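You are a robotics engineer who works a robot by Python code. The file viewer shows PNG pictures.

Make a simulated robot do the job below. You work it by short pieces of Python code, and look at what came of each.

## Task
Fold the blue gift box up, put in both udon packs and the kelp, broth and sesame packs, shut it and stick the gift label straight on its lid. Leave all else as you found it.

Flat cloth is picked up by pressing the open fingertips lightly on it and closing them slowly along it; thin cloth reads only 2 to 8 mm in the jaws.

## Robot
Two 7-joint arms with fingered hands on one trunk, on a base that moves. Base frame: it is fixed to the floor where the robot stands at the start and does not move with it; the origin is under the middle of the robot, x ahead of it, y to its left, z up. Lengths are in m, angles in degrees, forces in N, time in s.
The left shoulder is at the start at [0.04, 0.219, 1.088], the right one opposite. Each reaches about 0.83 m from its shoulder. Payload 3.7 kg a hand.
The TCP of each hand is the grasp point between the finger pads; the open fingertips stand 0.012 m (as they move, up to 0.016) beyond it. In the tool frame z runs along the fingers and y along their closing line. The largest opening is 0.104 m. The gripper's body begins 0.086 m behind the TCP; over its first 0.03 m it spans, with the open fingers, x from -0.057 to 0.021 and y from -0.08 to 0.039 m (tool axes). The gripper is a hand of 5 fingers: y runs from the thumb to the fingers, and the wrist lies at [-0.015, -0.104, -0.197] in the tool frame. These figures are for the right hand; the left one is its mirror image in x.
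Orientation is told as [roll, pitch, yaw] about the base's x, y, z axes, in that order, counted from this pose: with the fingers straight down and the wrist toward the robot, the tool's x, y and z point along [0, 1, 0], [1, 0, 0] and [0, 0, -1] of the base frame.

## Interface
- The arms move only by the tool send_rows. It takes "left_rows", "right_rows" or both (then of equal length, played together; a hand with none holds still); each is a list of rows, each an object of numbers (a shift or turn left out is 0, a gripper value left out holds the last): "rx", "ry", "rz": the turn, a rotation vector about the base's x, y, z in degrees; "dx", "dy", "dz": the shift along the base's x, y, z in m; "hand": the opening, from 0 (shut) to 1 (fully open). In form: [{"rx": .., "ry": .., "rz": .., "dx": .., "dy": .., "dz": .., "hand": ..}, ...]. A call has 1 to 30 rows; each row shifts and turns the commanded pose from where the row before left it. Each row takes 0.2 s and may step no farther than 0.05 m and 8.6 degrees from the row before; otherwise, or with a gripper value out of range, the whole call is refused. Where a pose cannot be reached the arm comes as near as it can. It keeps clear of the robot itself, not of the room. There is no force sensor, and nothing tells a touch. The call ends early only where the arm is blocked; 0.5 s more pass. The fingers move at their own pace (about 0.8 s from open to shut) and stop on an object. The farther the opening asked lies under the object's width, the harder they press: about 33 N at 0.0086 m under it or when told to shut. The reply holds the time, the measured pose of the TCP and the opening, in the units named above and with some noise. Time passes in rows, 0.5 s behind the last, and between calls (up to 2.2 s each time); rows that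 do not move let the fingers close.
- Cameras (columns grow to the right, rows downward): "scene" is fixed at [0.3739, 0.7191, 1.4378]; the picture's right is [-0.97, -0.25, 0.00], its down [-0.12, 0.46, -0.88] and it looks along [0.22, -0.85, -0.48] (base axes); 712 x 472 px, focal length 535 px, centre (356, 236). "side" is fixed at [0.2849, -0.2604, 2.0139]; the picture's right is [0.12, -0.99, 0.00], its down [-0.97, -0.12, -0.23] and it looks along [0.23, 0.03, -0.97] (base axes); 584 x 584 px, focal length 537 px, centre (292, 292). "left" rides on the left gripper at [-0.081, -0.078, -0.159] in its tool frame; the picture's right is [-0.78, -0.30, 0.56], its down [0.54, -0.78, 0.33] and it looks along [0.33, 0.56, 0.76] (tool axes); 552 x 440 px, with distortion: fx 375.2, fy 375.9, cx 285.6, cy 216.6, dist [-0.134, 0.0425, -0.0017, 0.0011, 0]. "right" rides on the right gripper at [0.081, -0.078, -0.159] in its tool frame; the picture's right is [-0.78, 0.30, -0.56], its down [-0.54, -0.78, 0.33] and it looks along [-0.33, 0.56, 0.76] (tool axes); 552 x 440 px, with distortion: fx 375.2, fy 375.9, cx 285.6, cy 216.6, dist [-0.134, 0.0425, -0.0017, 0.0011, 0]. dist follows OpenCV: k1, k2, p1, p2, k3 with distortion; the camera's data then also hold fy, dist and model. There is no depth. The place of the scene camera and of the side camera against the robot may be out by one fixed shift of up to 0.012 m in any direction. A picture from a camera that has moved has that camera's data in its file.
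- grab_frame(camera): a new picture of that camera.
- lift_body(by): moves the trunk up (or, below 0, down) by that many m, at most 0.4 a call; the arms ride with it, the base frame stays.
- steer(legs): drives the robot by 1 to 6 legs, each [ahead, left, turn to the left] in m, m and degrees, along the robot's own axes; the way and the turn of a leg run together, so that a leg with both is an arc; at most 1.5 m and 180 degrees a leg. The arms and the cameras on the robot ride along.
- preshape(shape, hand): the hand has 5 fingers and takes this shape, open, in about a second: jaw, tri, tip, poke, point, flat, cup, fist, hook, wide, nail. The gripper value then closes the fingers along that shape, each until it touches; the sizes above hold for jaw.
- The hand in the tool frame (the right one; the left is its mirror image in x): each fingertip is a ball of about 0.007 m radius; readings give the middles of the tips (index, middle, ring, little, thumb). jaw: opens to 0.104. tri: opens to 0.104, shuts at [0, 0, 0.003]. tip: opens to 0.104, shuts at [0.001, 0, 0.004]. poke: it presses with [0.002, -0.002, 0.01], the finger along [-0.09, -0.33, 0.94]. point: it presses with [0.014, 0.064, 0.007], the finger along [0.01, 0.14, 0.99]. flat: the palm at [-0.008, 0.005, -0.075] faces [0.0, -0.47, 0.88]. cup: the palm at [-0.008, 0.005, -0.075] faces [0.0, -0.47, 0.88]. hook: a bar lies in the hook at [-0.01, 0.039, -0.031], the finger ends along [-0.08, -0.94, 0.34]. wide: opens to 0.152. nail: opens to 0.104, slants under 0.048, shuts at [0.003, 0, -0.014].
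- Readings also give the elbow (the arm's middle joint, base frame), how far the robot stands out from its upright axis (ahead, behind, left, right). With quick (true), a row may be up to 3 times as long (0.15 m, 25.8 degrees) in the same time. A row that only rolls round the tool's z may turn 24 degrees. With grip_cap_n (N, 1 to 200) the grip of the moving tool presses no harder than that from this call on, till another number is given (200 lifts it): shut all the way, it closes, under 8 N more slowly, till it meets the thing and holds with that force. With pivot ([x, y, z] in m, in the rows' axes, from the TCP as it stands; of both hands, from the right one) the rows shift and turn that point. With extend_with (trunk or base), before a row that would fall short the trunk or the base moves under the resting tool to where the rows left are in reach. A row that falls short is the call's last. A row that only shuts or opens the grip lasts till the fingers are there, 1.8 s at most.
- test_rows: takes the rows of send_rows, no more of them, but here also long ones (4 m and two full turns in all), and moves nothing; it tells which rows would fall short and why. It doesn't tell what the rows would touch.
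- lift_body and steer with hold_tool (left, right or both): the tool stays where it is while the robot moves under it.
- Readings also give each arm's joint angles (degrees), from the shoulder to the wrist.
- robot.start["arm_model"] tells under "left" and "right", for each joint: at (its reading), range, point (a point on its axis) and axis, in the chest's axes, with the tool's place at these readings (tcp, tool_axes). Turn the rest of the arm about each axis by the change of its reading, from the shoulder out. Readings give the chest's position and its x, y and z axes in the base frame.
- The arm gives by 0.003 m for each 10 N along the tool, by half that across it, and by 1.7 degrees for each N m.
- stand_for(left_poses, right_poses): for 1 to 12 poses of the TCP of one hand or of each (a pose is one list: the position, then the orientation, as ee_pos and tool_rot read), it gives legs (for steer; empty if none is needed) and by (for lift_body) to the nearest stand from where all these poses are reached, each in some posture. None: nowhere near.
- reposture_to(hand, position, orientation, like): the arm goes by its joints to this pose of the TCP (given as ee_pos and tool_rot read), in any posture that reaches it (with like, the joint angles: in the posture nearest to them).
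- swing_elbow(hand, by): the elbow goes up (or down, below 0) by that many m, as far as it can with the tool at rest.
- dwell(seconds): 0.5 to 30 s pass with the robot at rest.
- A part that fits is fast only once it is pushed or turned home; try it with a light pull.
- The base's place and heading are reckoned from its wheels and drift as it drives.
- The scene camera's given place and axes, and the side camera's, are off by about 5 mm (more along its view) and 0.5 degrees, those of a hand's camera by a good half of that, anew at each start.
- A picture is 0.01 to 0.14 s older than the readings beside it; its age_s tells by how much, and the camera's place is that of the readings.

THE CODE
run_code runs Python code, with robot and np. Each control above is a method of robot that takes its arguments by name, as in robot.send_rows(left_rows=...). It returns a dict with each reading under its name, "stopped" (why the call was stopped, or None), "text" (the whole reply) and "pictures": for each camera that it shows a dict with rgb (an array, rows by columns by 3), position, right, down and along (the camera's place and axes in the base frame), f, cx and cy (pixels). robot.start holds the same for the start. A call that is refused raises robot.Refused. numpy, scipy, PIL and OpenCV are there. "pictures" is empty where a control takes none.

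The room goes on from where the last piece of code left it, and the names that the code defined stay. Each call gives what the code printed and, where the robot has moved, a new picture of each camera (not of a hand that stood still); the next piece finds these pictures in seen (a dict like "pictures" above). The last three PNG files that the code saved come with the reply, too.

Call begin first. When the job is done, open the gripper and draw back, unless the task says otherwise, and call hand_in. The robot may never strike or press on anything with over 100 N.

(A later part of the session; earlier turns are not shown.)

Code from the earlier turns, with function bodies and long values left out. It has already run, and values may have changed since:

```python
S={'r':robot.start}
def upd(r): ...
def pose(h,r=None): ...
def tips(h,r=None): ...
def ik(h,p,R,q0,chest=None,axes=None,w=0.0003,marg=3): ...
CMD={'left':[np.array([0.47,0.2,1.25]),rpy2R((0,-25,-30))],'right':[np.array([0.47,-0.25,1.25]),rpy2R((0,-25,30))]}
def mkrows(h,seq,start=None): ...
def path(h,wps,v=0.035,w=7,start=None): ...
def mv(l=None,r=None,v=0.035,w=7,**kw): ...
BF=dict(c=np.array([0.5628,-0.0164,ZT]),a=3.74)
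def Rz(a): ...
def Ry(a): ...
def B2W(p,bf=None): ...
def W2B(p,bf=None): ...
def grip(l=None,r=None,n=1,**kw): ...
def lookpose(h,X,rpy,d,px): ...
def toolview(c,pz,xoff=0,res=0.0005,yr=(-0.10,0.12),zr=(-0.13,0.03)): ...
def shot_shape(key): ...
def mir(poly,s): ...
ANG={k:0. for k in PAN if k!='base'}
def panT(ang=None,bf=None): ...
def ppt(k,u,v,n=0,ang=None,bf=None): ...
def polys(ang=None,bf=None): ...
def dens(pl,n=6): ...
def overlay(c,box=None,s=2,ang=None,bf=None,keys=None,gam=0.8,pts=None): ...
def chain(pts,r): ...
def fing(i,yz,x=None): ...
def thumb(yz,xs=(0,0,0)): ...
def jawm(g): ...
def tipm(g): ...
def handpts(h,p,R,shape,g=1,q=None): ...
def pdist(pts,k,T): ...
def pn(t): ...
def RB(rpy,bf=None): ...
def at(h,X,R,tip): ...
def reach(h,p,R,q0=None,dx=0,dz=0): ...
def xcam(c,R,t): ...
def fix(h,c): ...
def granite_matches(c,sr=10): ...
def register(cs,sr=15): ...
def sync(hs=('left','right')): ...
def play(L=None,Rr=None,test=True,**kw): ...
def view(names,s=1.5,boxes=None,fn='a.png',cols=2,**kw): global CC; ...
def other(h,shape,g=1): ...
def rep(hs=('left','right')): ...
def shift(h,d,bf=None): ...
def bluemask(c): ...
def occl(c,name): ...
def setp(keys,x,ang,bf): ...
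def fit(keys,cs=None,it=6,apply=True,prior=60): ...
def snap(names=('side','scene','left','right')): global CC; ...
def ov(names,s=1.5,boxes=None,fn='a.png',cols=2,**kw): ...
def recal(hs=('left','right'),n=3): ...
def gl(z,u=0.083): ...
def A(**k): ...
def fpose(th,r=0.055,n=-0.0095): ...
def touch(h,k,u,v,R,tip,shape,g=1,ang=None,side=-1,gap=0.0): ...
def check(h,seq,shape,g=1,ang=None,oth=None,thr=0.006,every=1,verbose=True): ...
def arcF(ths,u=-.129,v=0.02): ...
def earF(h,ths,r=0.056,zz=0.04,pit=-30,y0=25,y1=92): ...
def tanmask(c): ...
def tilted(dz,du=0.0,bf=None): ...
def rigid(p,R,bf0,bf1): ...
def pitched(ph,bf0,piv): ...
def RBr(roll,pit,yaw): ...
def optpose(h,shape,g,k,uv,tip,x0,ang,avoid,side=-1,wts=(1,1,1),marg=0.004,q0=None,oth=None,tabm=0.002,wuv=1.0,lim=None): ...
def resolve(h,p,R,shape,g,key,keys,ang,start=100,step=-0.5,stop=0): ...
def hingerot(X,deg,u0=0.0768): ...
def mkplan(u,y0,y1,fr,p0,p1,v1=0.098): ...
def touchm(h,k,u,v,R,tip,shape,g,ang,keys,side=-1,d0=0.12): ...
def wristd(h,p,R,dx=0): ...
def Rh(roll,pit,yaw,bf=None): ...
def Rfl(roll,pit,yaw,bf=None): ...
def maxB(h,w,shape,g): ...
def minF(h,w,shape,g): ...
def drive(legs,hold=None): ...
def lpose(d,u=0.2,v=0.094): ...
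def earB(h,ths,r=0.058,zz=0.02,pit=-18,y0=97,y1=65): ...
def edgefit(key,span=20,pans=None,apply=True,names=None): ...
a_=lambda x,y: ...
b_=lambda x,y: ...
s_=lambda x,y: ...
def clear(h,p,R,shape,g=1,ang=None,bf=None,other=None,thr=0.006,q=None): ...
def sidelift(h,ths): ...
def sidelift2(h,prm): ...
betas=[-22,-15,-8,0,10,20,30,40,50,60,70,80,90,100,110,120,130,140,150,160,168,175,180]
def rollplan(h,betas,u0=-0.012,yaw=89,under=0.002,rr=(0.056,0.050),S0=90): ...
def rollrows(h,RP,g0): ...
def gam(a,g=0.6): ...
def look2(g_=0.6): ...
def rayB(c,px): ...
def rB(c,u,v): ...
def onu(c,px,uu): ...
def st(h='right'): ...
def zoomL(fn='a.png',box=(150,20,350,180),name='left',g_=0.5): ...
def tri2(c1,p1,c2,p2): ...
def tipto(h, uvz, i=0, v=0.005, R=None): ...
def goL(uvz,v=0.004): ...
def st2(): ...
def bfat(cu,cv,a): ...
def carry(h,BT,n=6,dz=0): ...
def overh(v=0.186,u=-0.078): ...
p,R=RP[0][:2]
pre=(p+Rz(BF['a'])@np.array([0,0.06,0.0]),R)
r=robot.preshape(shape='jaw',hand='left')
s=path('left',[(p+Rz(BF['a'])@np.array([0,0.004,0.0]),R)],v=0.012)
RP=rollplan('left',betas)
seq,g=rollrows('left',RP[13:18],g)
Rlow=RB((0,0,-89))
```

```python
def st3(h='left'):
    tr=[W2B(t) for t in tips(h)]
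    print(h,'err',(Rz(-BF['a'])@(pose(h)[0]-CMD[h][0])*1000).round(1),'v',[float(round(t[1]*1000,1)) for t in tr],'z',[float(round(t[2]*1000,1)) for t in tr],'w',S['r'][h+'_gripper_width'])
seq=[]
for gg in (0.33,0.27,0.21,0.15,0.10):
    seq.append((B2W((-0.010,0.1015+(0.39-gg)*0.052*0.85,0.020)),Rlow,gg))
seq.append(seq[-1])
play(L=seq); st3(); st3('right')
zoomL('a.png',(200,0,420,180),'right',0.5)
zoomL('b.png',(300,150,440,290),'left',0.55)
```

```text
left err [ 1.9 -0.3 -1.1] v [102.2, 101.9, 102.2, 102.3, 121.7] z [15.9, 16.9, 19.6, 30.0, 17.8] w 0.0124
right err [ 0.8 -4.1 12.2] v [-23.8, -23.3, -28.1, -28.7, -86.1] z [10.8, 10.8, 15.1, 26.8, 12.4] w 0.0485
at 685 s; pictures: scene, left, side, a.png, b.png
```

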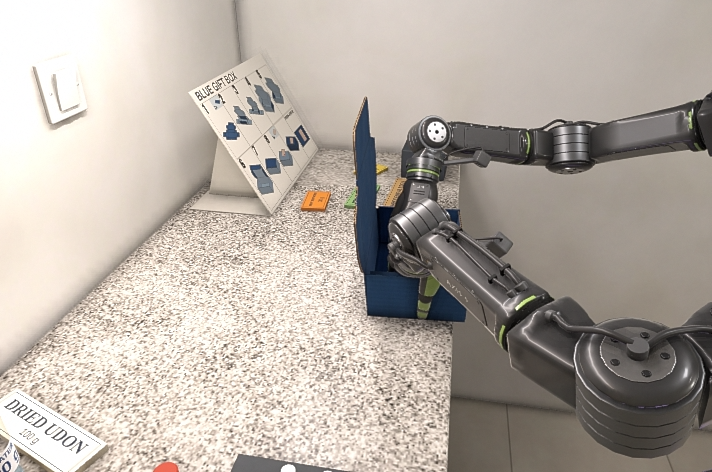

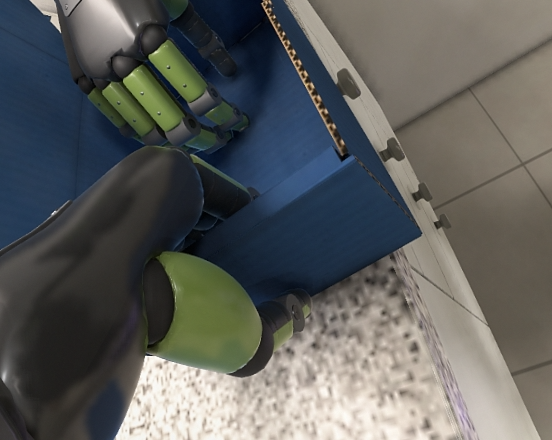

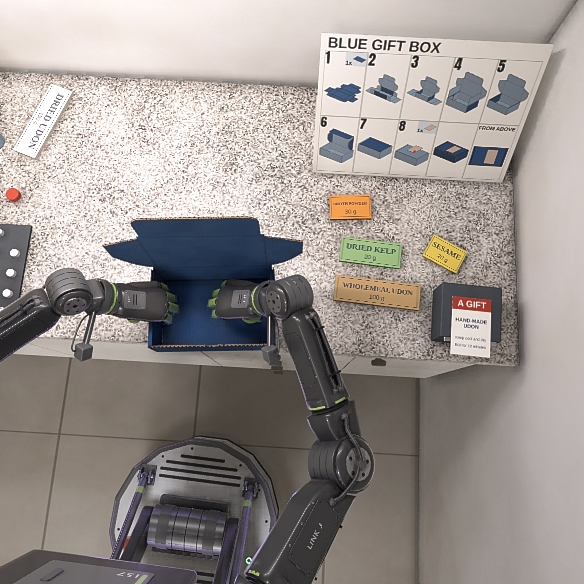

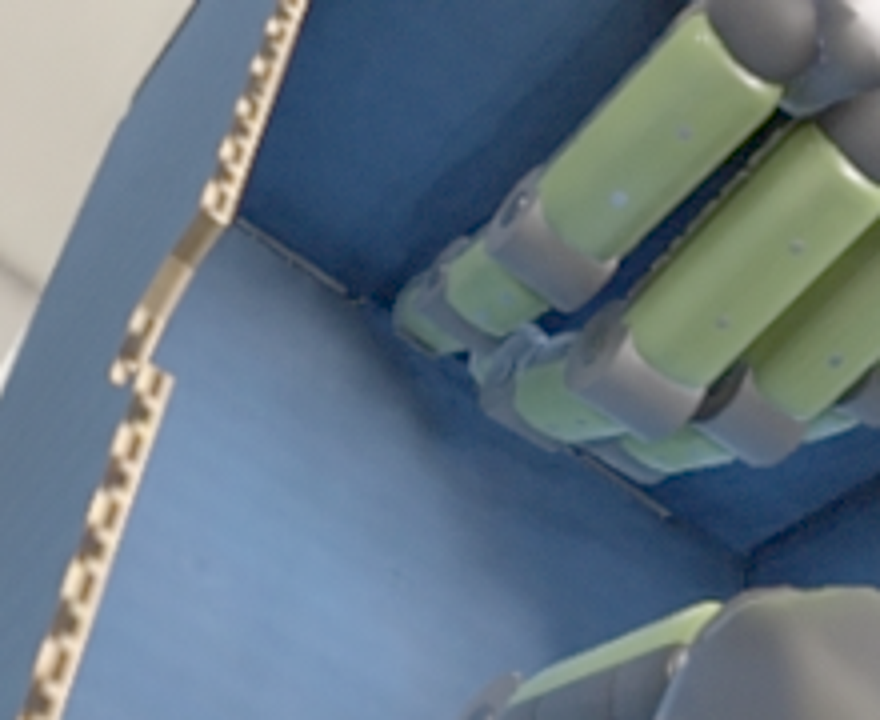

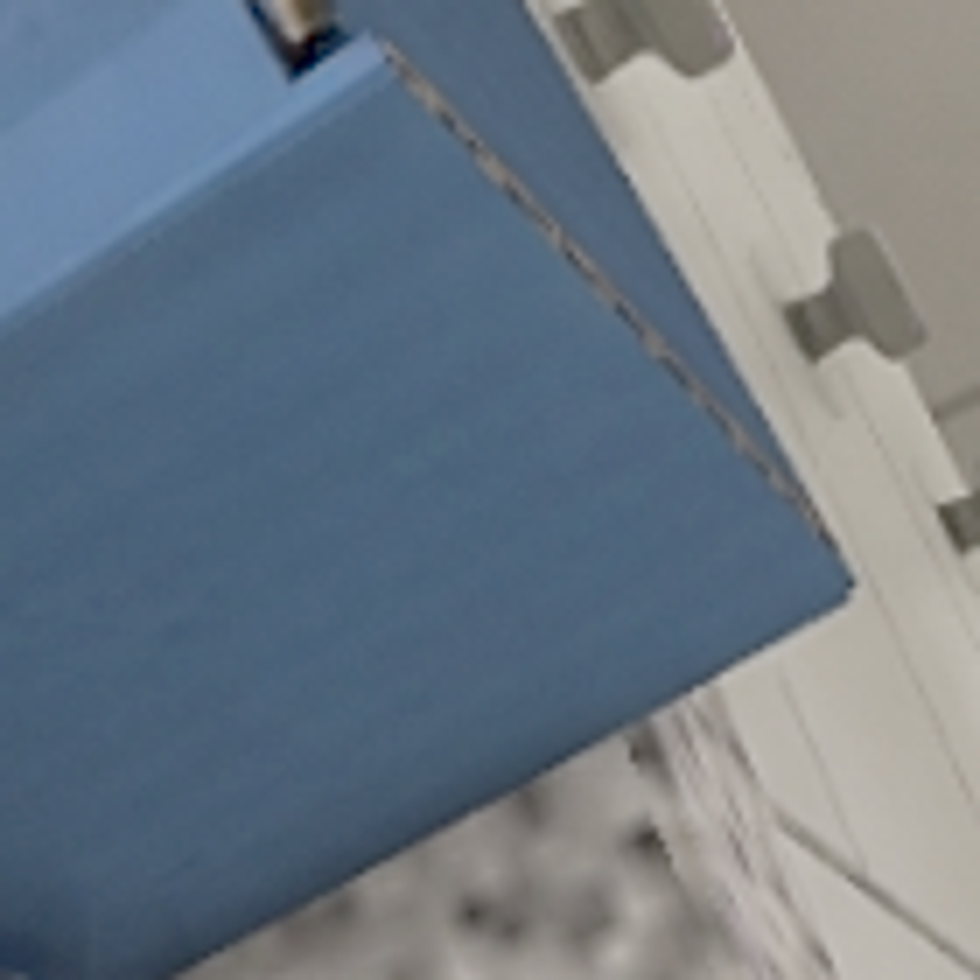

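```python
grip(l=0.16,n=3); st3()
grip(l=0.45,n=2); st3()
zoomL('a.png',(200,0,420,180),'right',0.5)
mv(l=[shift('left',(0,0,0.10)),shift('left',(-0.02,0.04,0.13))],v=0.02)
zoomL('b.png',(200,0,420,180),'right',0.5)
mv(r=[shift('right',(0,0,0.02))],v=0.008)
mv(r=[shift('right',(0,0,0.11))],v=0.02)
ANG.update(Sl=90,Rl=88,Il=92,Rr=88,Ir=92)
recal(); snap(); fit(['x','y','a','B','L']); ov(['left','right','scene','side'],1.2,fn='c.png')
```

```text
left err [ 0.1 -0.7  0.8] v [98.4, 99.2, 98.0, 96.2, 131.2] z [16.7, 17.1, 20.6, 33.3, 17.5] w 0.0144
left err [0.4 0.  0.1] v [85.0, 84.2, 83.7, 81.8, 144.7] z [16.0, 16.5, 19.8, 33.2, 16.5] w 0.0437
fit {'x': -1.3, 'y': -6.3, 'a': 0.1, 'B': 87.5, 'L': -1.5} med px 0.85 | box in counter frame [-89.1 -61.3   0. ] 4.89
at 696 s; pictures: scene, right, left, side, a.png, b.png, c.png
```

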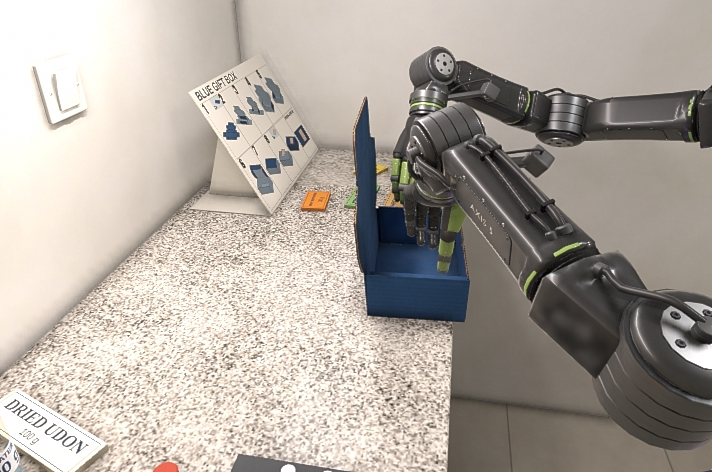

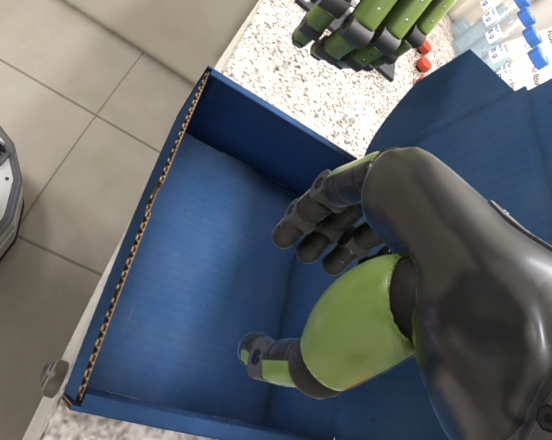

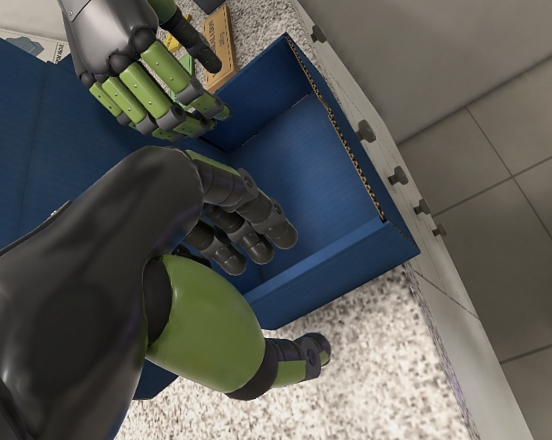

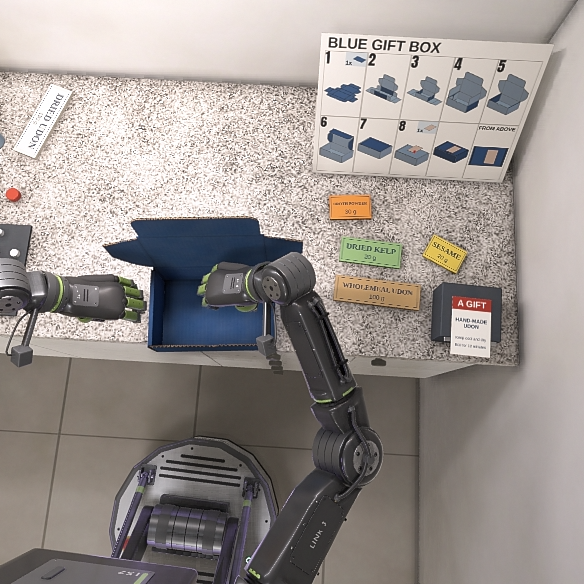

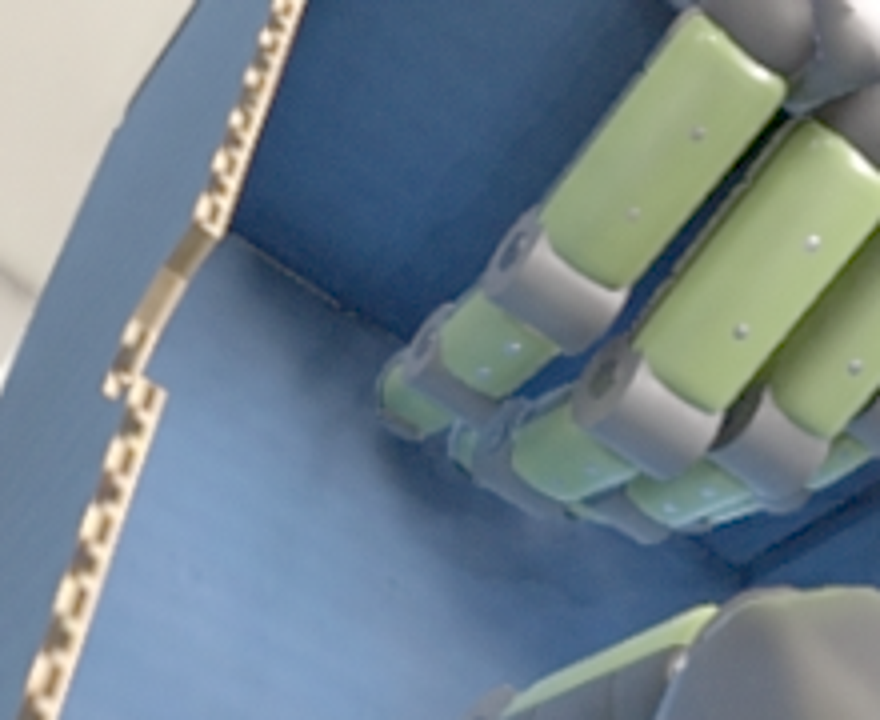

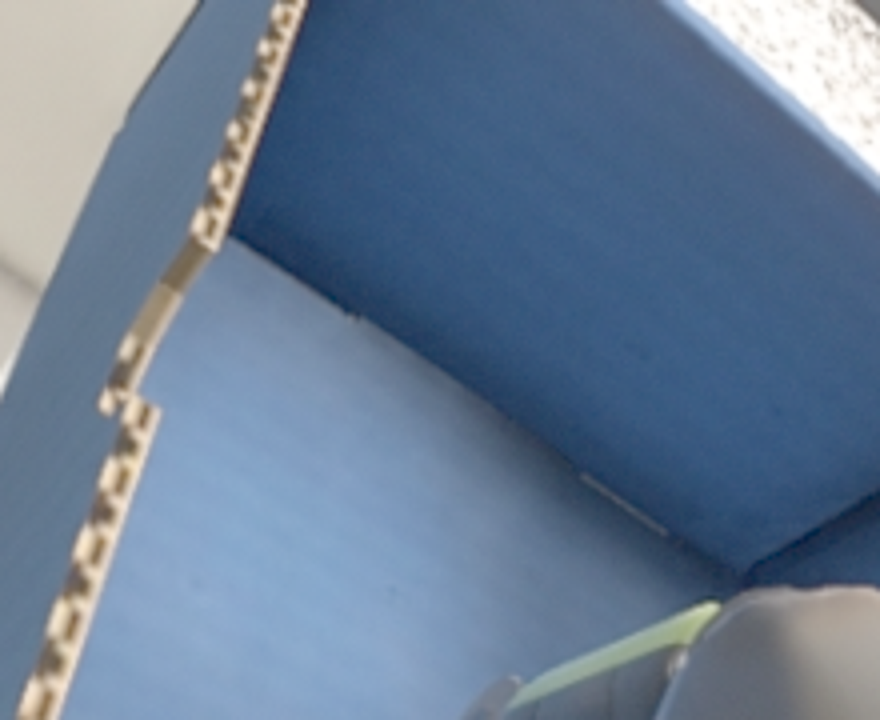

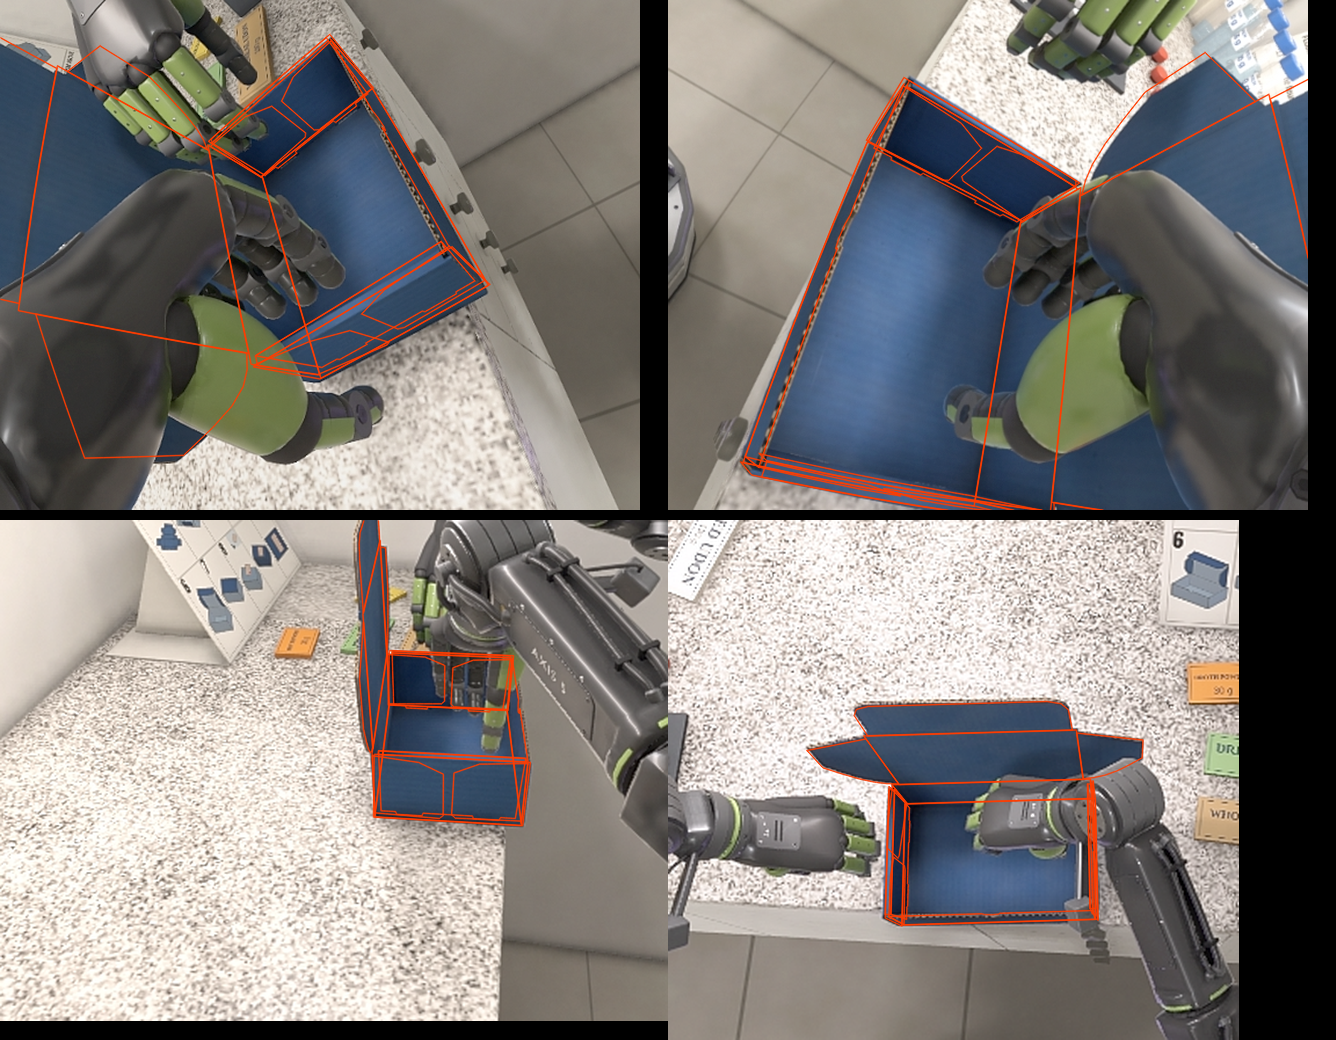

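```python
def Rside(h,psi,tilt=0):
    "tool z pointing inward (psi=0) and turning toward +u with psi; fingers (y) behind the flap"
    s=1 if h=='left' else -1
    z=np.array([0,-s,0.]);y=np.array([1.,0,0]);x=np.cross(y,z)
    return Rz(BF['a'])@Ry(tilt)@Rz(s*psi)@np.c_[x,y,z]
def dustpinch(h,prm,us=0.258,r=0.050):
    s=1 if h=='left' else -1;k='D'+h[0];out=[]
    for D,dL,psi in prm:
        an=A(**{k:D,'L':ANG['L']+dL}); X=ppt(k,us,s*(0.109+r),0,an)
        R=Rside(h,psi,90-an['B']-an['L']); out.append((X-R@np.array([0,0,0.003]),R,an))
    return out
prm=[(0,0,0),(4,5,6),(10,8,12),(20,8,20),(30,7,28),(45,5,38),(60,3,48),(75,1,56),(90,0,64),(105,-2,72),(120,-4,80)]
DP=dustpinch('left',prm)
holdR=(B2W((0.0,-0.035,0.0135)),Rh(0,0,80))
q=S['r']['left_joint angles']
pts,rs,tag=handpts('right',holdR[0],holdR[1],'jaw',0.6)
print(type(other('right','jaw',0.6)),len(other('right','jaw',0.6)))
for (p,R,an),pr in zip(DP,prm):
    q,er=ik('left',p,R,q,marg=1); print(pr,W2B(p).round(3),q.round(0),round(er,4),clear('left',p,R,'jaw',0.02,q=q,ang=an,thr=0.01,other=(pts,rs,tag)))
print(clear('right',holdR[0],holdR[1],'jaw',0.6,thr=0.02))
```

```text
<class 'tuple'> 3
(0, 0, 0) [0.087 0.162 0.182] [ 50.  44. -54.  92. 103. -11.  53.] 0.0 {'Dl': (-3.9, 'th2')}
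(4, 5, 6) [0.075 0.162 0.182] [ 33.  34. -32.  99.  63. -19.  74.] 0.0 {'Dl': (-3.9, 'th2')}
(10, 8, 12) [0.064 0.161 0.181] [ 24.  25. -21. 105.  45. -24.  78.] 0.0 {'Dl': (-3.9, 'th2')}
(20, 8, 20) [0.055 0.159 0.181] [ 17.  13. -13. 111.  27. -30.  81.] 0.0 {'Dl': (-3.9, 'th2')}
(30, 7, 28) [0.048 0.155 0.181] [ 13.   0. -10. 115.  11. -35.  82.] 0.0 {'Dl': (-4.0, 'th2')}
(45, 5, 38) [0.041 0.147 0.182] [  9. -15.  -9. 117.  -8. -37.  83.] 0.0 {'Dl': (-4.1, 'th2')}
(60, 3, 48) [0.037 0.136 0.183] [  7. -22. -15. 116. -36. -38.  99.] 0.0 {'Dl': (-4.3, 'th2')}
(75, 1, 56) [0.035 0.124 0.185] [ 10. -22. -22. 112. -56. -47. 117.] 0.0 {'Dl': (-6.3, 'th1')}
(90, 0, 64) [0.035 0.11  0.186] [ 14. -22. -29. 106. -70. -59. 129.] 0.0 {'Dl': (-7.8, 'th1')}
(105, -2, 72) [0.04  0.097 0.187] [ 22. -22. -34.  97. -75. -73. 137.] 0.0 {'Dl': (-8.8, 'th2')}
(120, -4, 80) [0.049 0.085 0.188] [ 32. -22. -39.  85. -75. -88. 143.] 0.0 {'Dl': (-8.6, 'th2')}
{'base': (-0.2, 'm2'), 'B': (19.2, 'l0'), 'table': (2.0, 'm2')}
at 696 s; pictures: none, as the robot has not moved
```

```python
s=path('right',[(holdR[0]+[0,0,0.11],holdR[1],0.6),(holdR[0]+[0,0,0.01],holdR[1])]); check('right',s,'jaw',0.6,thr=0.015)
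play(Rr=s); mv(r=[holdR],v=0.006); mv(r=[shift('right',(0,0,-0.010))],v=0.004); rep(['right'])
p,R,an=DP[0]
vv=Rz(BF['a'])@np.array([0,1.,0])
sl=path('left',[(B2W((0.0,0.24,0.18)),RB((0,-35,-85))),(p+vv*0.075,R,0.35),(p+vv*0.035,R)]); check('left',sl,'jaw',0.45,thr=0.02)
play(L=sl); rep(['left'])
snap(); fit(['x','y','a','B','L','Dl']); ov(['left','right','scene','side'],1.2,fn='c.png')
```

```text
right n 4 ik err 0.0 q end [ 62.  27. -51.  67.  89. -82. -60.] {'base': (9.8, 'm2', 3), 'table': (12.0, 'm2', 3)}
   right err [ 1.5  0.2 11.2] tipz [10.8 10.9 15.1 27.6 11.1] w 0.0626
left n 23 ik err 0.0 q end [ 56.  51. -64.  91. 152.  -9.  10.] {}
   left err [-1.2  0.   2.5] tipz [188.9 172.7 155.8 141.2 186.1] w 0.0375
fit {'x': 1.2, 'y': 0.8, 'a': -0.5, 'B': 86.5, 'L': 0.2, 'Dl': 2.3} med px 0.72 | box in counter frame [-87.9 -60.6   0. ] 4.4
at 704 s; pictures: scene, right, left, side, c.png
```

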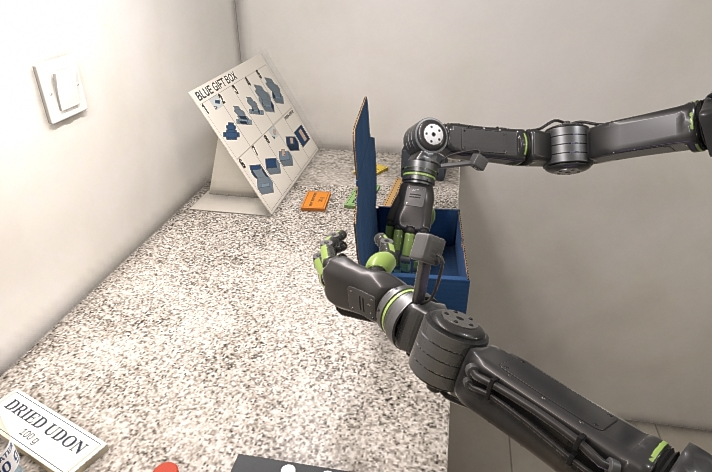

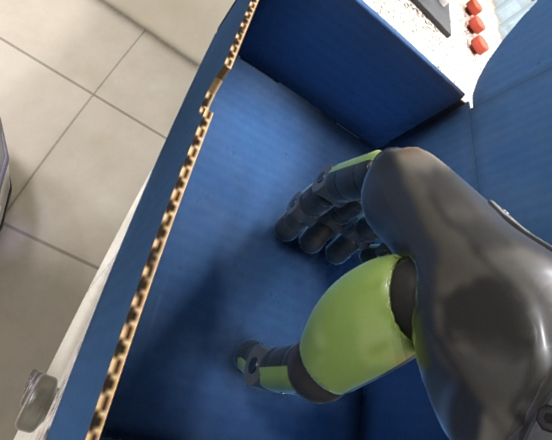

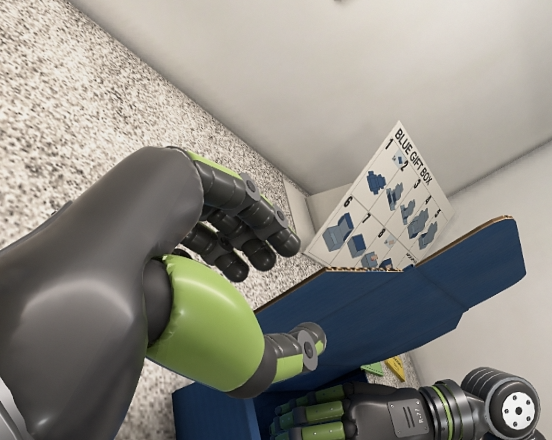

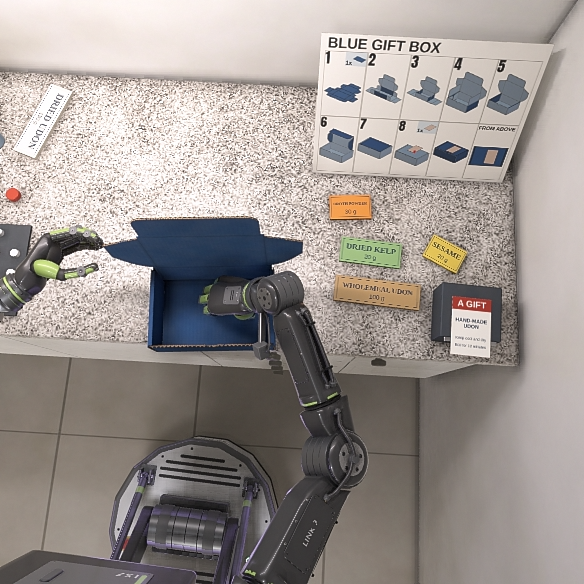

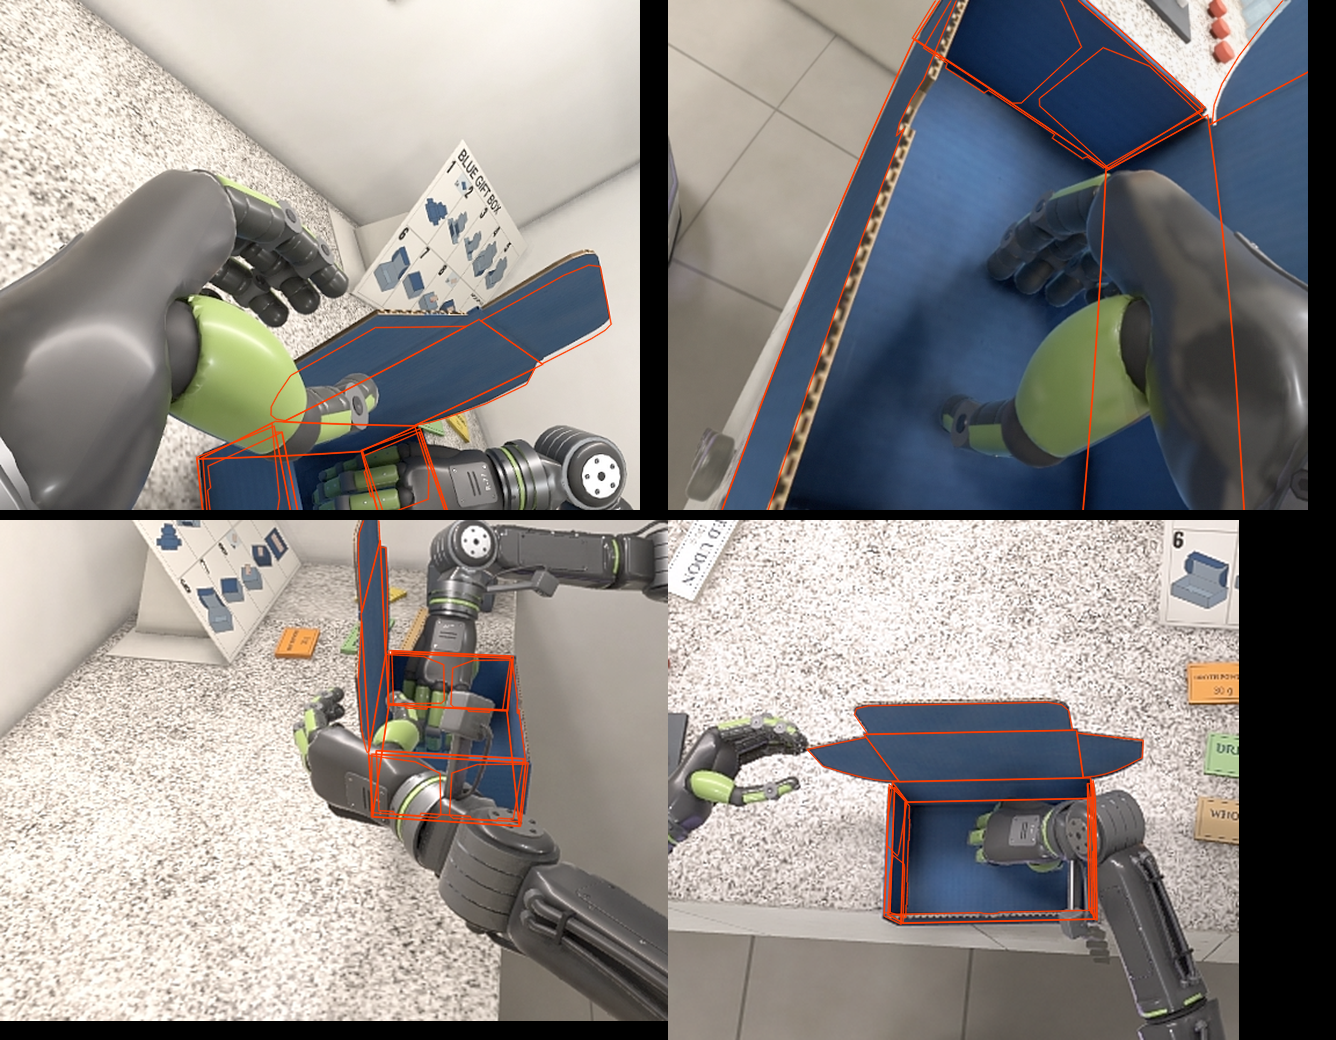

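```python
ANG['Dl']=0
DP=dustpinch('left',prm)
s=path('left',[x[:2] for x in DP[:8]],v=0.012,w=5)
print(len(s),robot.test_rows(left_rows=mkrows('left',s[:30]))['text'][:300])
mv(l=[DP[0][:2]],v=0.012)
grip(l=0,n=3,grip_cap_n=18); rep(['left','right']); print(S['r']['left_joint angles'],[W2B(t).round(3) for t in tips('left')])
play(L=path('left',[x[:2] for x in DP[1:5]],v=0.005,w=3)); rep(['left','right']); print(S['r']['left_joint angles'])
L0=ANG['L']; ANG.update(Dl=30,L=L0+7); snap(); fit(['x','y','a','L','Dl']); ov(['left','right','scene','side'],1.2,fn='c.png')
```

```text
19 every row is in reach
left fingertips at the last pose, as now bent (base frame): [[0.502, 0.068, 1.1], [0.502, 0.069, 1.083], [0.497, 0.071, 1.067], [0.486, 0.078, 1.053], [0.479, 0.022, 1.095]]
   left err [-1.9  0.8  2. ] tipz [189.7 172.3 157.2 142.3 183.5] w 0.0008
   right err [ 0.7  2.5 10.9] tipz [10.4 10.4 14.6 27.2 10.8] w 0.0577
[56.3, 46.3, -63.3, 90.3, 133.5, -6.8, 26.1] [array([0.088, 0.16 , 0.19 ]), array([0.088, 0.16 , 0.172]), array([0.087, 0.163, 0.157]), array([0.086, 0.175, 0.142]), array([0.076, 0.161, 0.183])]
   left err [-1.9  1.9  2.2] tipz [187.  171.2 154.6 139.7 180.8] w 0.0001
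   right err [ 0.7  2.5 10.9] tipz [10.4 10.4 14.6 27.2 10.8] w 0.0577
[59.4, 46.3, -81.0, 113.8, 147.5, 50.6, 5.9]
fit {'x': -0.6, 'y': -0.8, 'a': 0.5, 'L': 10.0, 'Dl': 35.2} med px 0.72 | box in counter frame [-88.6 -61.4   0. ] 4.87
at 711 s; pictures: scene, left, side, c.png
```

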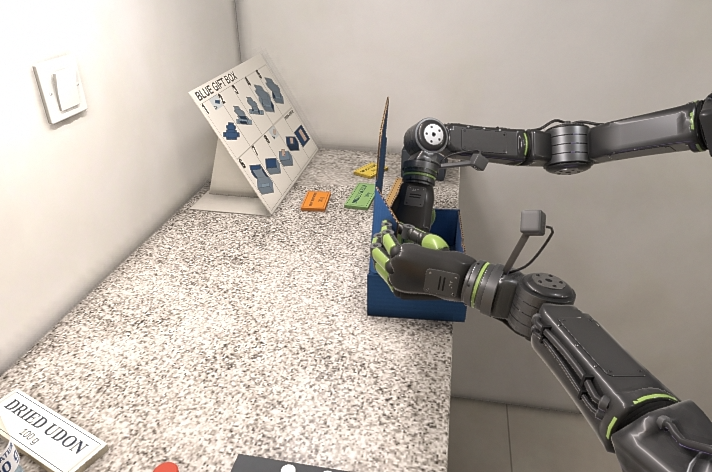

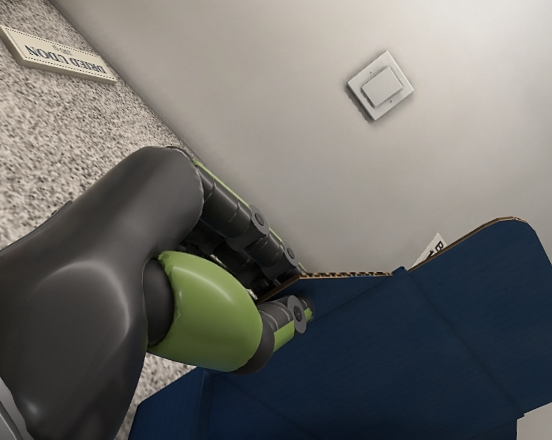

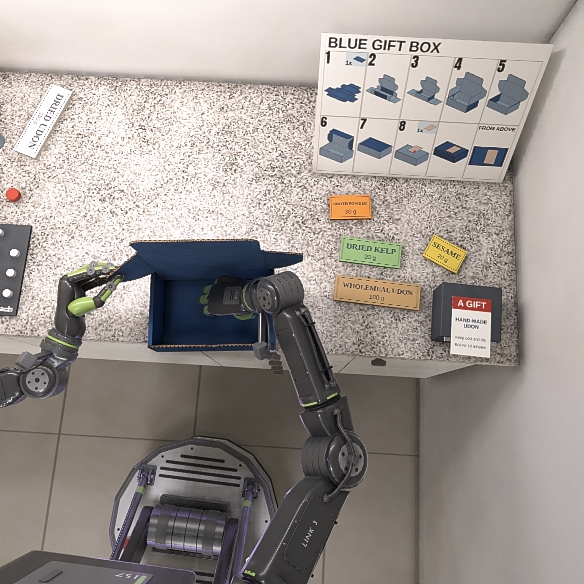

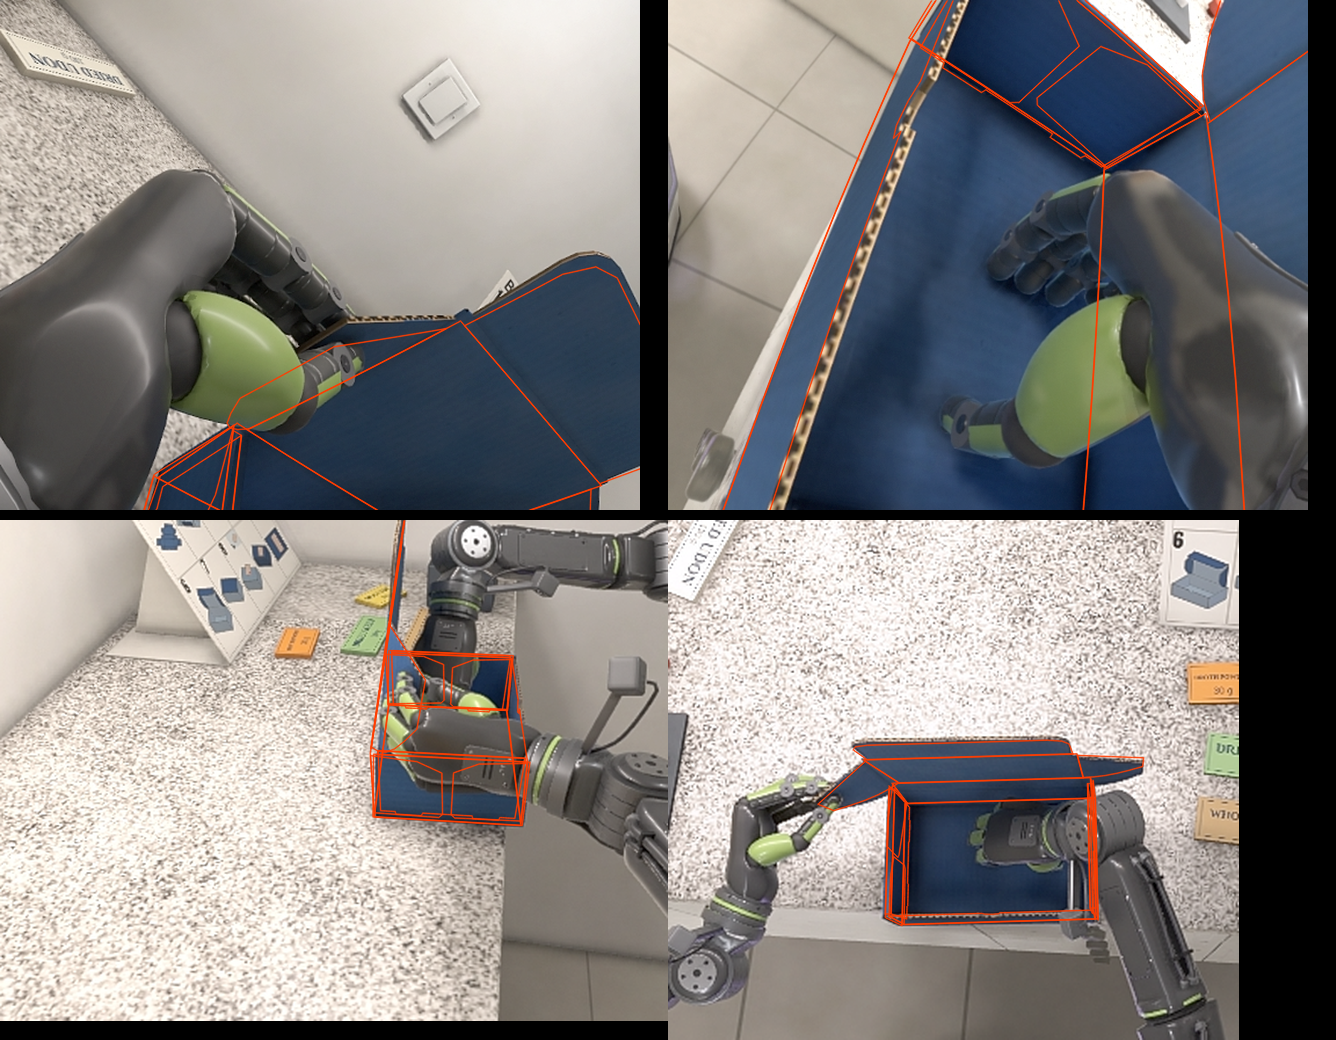

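```python
s=path('left',[x[:2] for x in DP[5:8]],v=0.005,w=3); check('left',s,'jaw',0.02,ang=A(Dl=60,L=3),thr=0.015)
play(L=s); rep(['left','right']); print(S['r']['left_joint angles'],[W2B(t).round(3) for t in tips('left')])
ANG.update(Dl=75,L=L0+3); snap(); fit(['x','y','a','L','Dl']); ov(['left','right','scene','side'],1.2,fn='c.png')
```

```text
left n 11 ik err 0.0 q end [ 58.  22. -79. 111. 153.  96.  -9.] {'Dl': (-8.9, 'th1', 6)}
   left err [-2.4  1.6  2.6] tipz [191.6 176.6 158.8 145.1 186.6] w 0.0001
   right err [ 0.7  2.4 11. ] tipz [10.5 10.5 14.7 27.3 10.9] w 0.0583
[55.3, 21.9, -75.6, 112.3, 151.4, 95.3, -11.9] [array([0.039, 0.126, 0.192]), array([0.04 , 0.127, 0.177]), array([0.035, 0.127, 0.159]), array([0.023, 0.134, 0.145]), array([0.03 , 0.116, 0.187])]
fit {'x': -3.0, 'y': 0.1, 'a': -0.4, 'L': 3.3, 'Dl': 79.1} med px 0.67 | box in counter frame [-91.6 -61.    0. ] 4.43
at 714 s; pictures: scene, left, side, c.png
```

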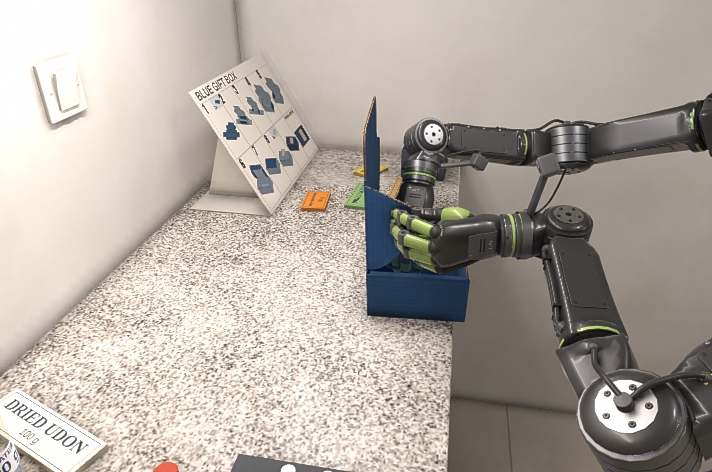

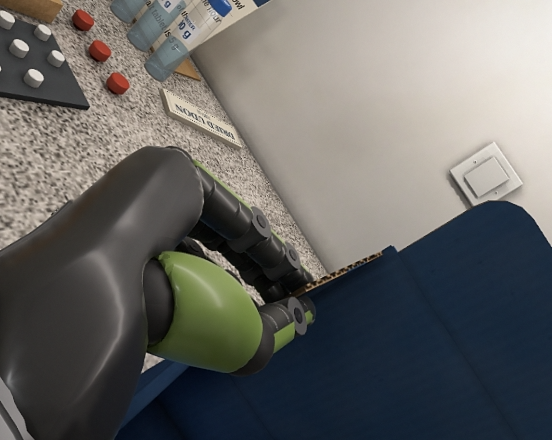

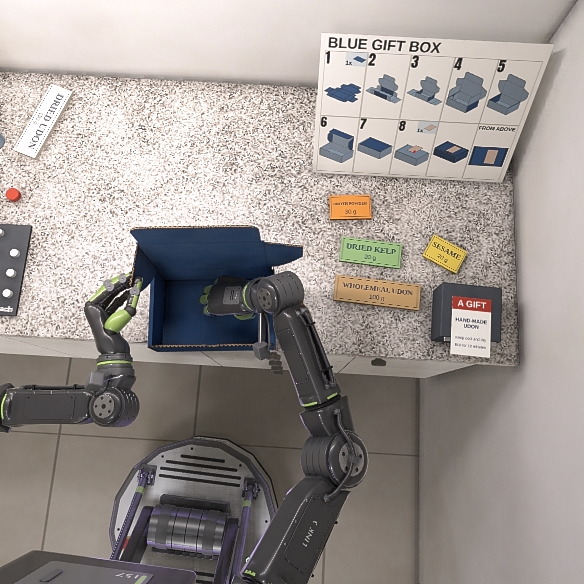

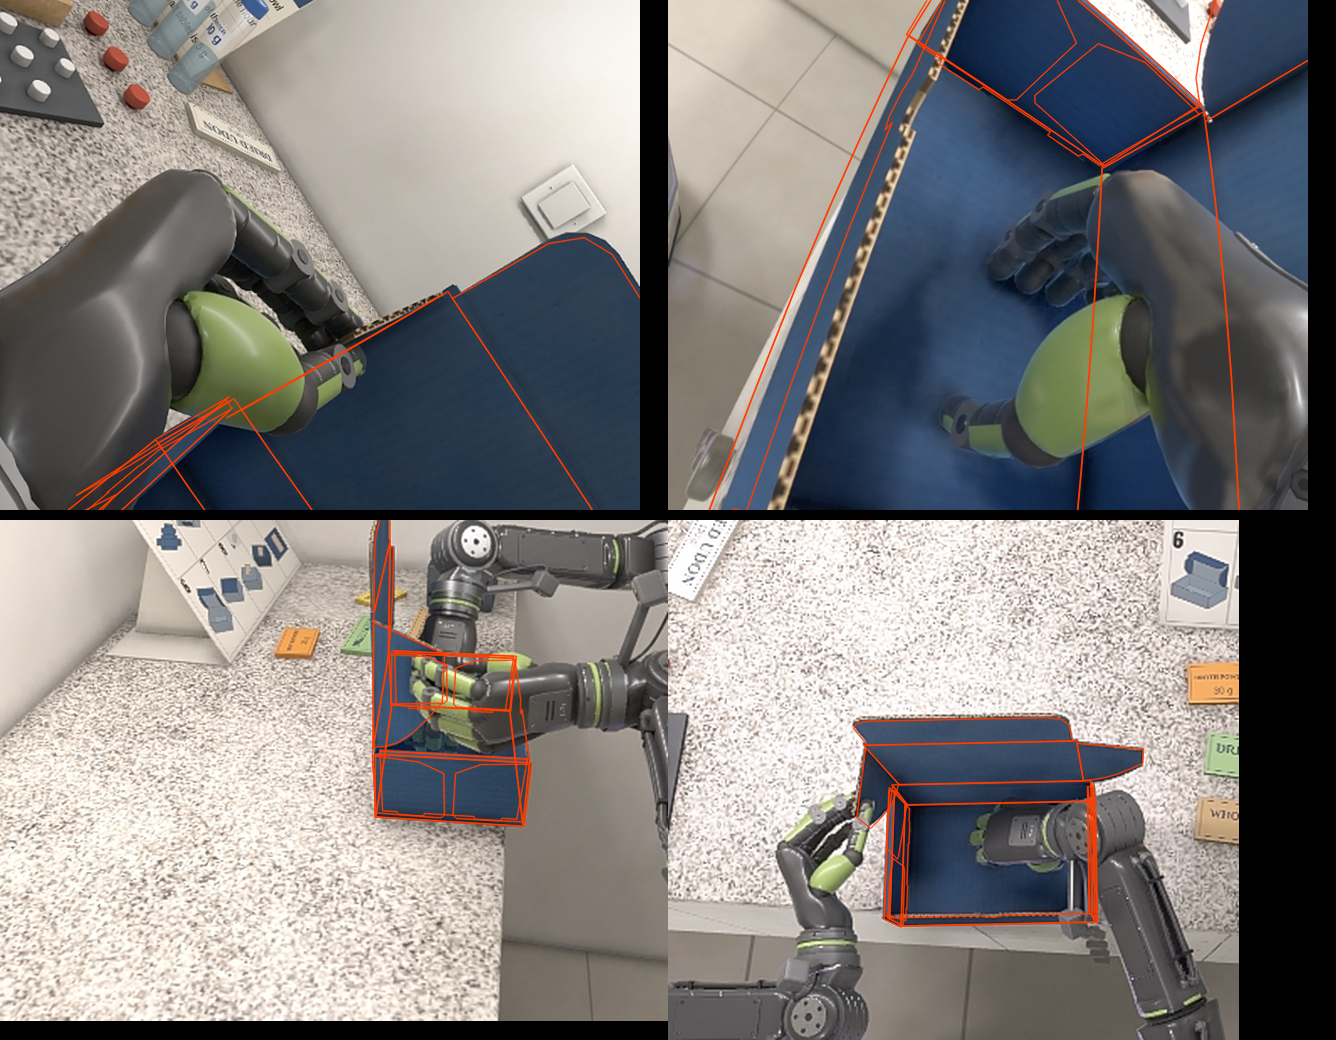

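```python
BF['c']=BF['c']+Rz(BF['a'])@np.array([0.005,0,0]); ANG['L']=L0
def dustpush(h,prm,us=0.258):
    s=1 if h=='left' else -1;k='D'+h[0];out=[]
    for D,dL,psi,g,r in prm:
        an=A(**{k:D,'L':ANG['L']+dL}); X=ppt(k,us,s*(0.109+r),-0.0075,an)
        R=Rside(h,psi,90-an['B']-an['L']); out.append((X-R@np.array([0,0.007+0.052*g,0.0035]),R,g,an))
    return out
DQ=dustpush('left',[(76,3,56,0.1,0.05),(77,3,56,0.2,0.049),(78,3,56,0.3,0.048),(80,2,56,0.4,0.047),(90,0,56,0.4,0.046),(100,-2,56,0.4,0.045),(111,-4,56,0.4,0.044)])
print(W2B(CMD['left'][0]))
q=S['r']['left_joint angles']
for p,R,g_,an in DQ:
    q,er=ik('left',p,R,q,marg=1); print(W2B(p).round(3),q.round(0),round(er,4),clear('left',p,R,'jaw',g_,q=q,ang=an,thr=0.015,other=other('right','jaw',0.6)))
play(L=path('left',[x[:3] for x in DQ],v=0.007,w=3)); rep(['left','right']); print([W2B(t).round(3) for t in tips('left')])
ANG.update(Dl=110,L=L0-4); snap(); fit(['L','Dl']); ov(['left','right','scene','side'],1.2,fn='c.png')
```

```text
[0.0337 0.1237 0.1841]
[0.026 0.12  0.182] [ 55.  21. -77. 111. 148.  95. -10.] 0.0 {'Dl': (-2.8, 'm2')}
[0.023 0.115 0.182] [ 55.  20. -78. 111. 148.  96. -10.] 0.0 {'Dl': (-2.4, 'i2')}
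[0.021 0.11  0.182] [ 55.  19. -78. 110. 147.  96. -11.] 0.0 {'Dl': (-2.0, 'm2')}
[0.02  0.103 0.184] [ 55.  18. -77. 110. 149.  97. -11.] 0.0 {'Dl': (-1.7, 'm2')}
[0.023 0.095 0.186] [ 56.  16. -76. 109. 151.  97. -13.] 0.0 {'Dl': (-1.7, 'i2')}
[0.027 0.087 0.188] [ 56.  14. -75. 108. 154.  98. -14.] 0.0 {'Dl': (-1.7, 'i2')}
[0.033 0.079 0.189] [ 57.  13. -74. 106. 156.  98. -15.] 0.0 {'Dl': (-1.7, 'm2')}
   left err [-1.9 -0.3  1. ] tipz [194.7 178.1 159.5 147.9 192.1] w 0.0419
   right err [ 0.8  2.  11. ] tipz [10.1 10.5 14.7 27.3 10.9] w 0.0581
[array([0.05 , 0.098, 0.195]), array([0.048, 0.1  , 0.178]), array([0.043, 0.103, 0.16 ]), array([0.032, 0.111, 0.148]), array([0.017, 0.054, 0.192])]
fit {'L': -1.3, 'Dl': 119.0} med px 0.66 | box in counter frame [-86.6 -60.6   0. ] 4.43
at 716 s; pictures: scene, left, side, c.png
```

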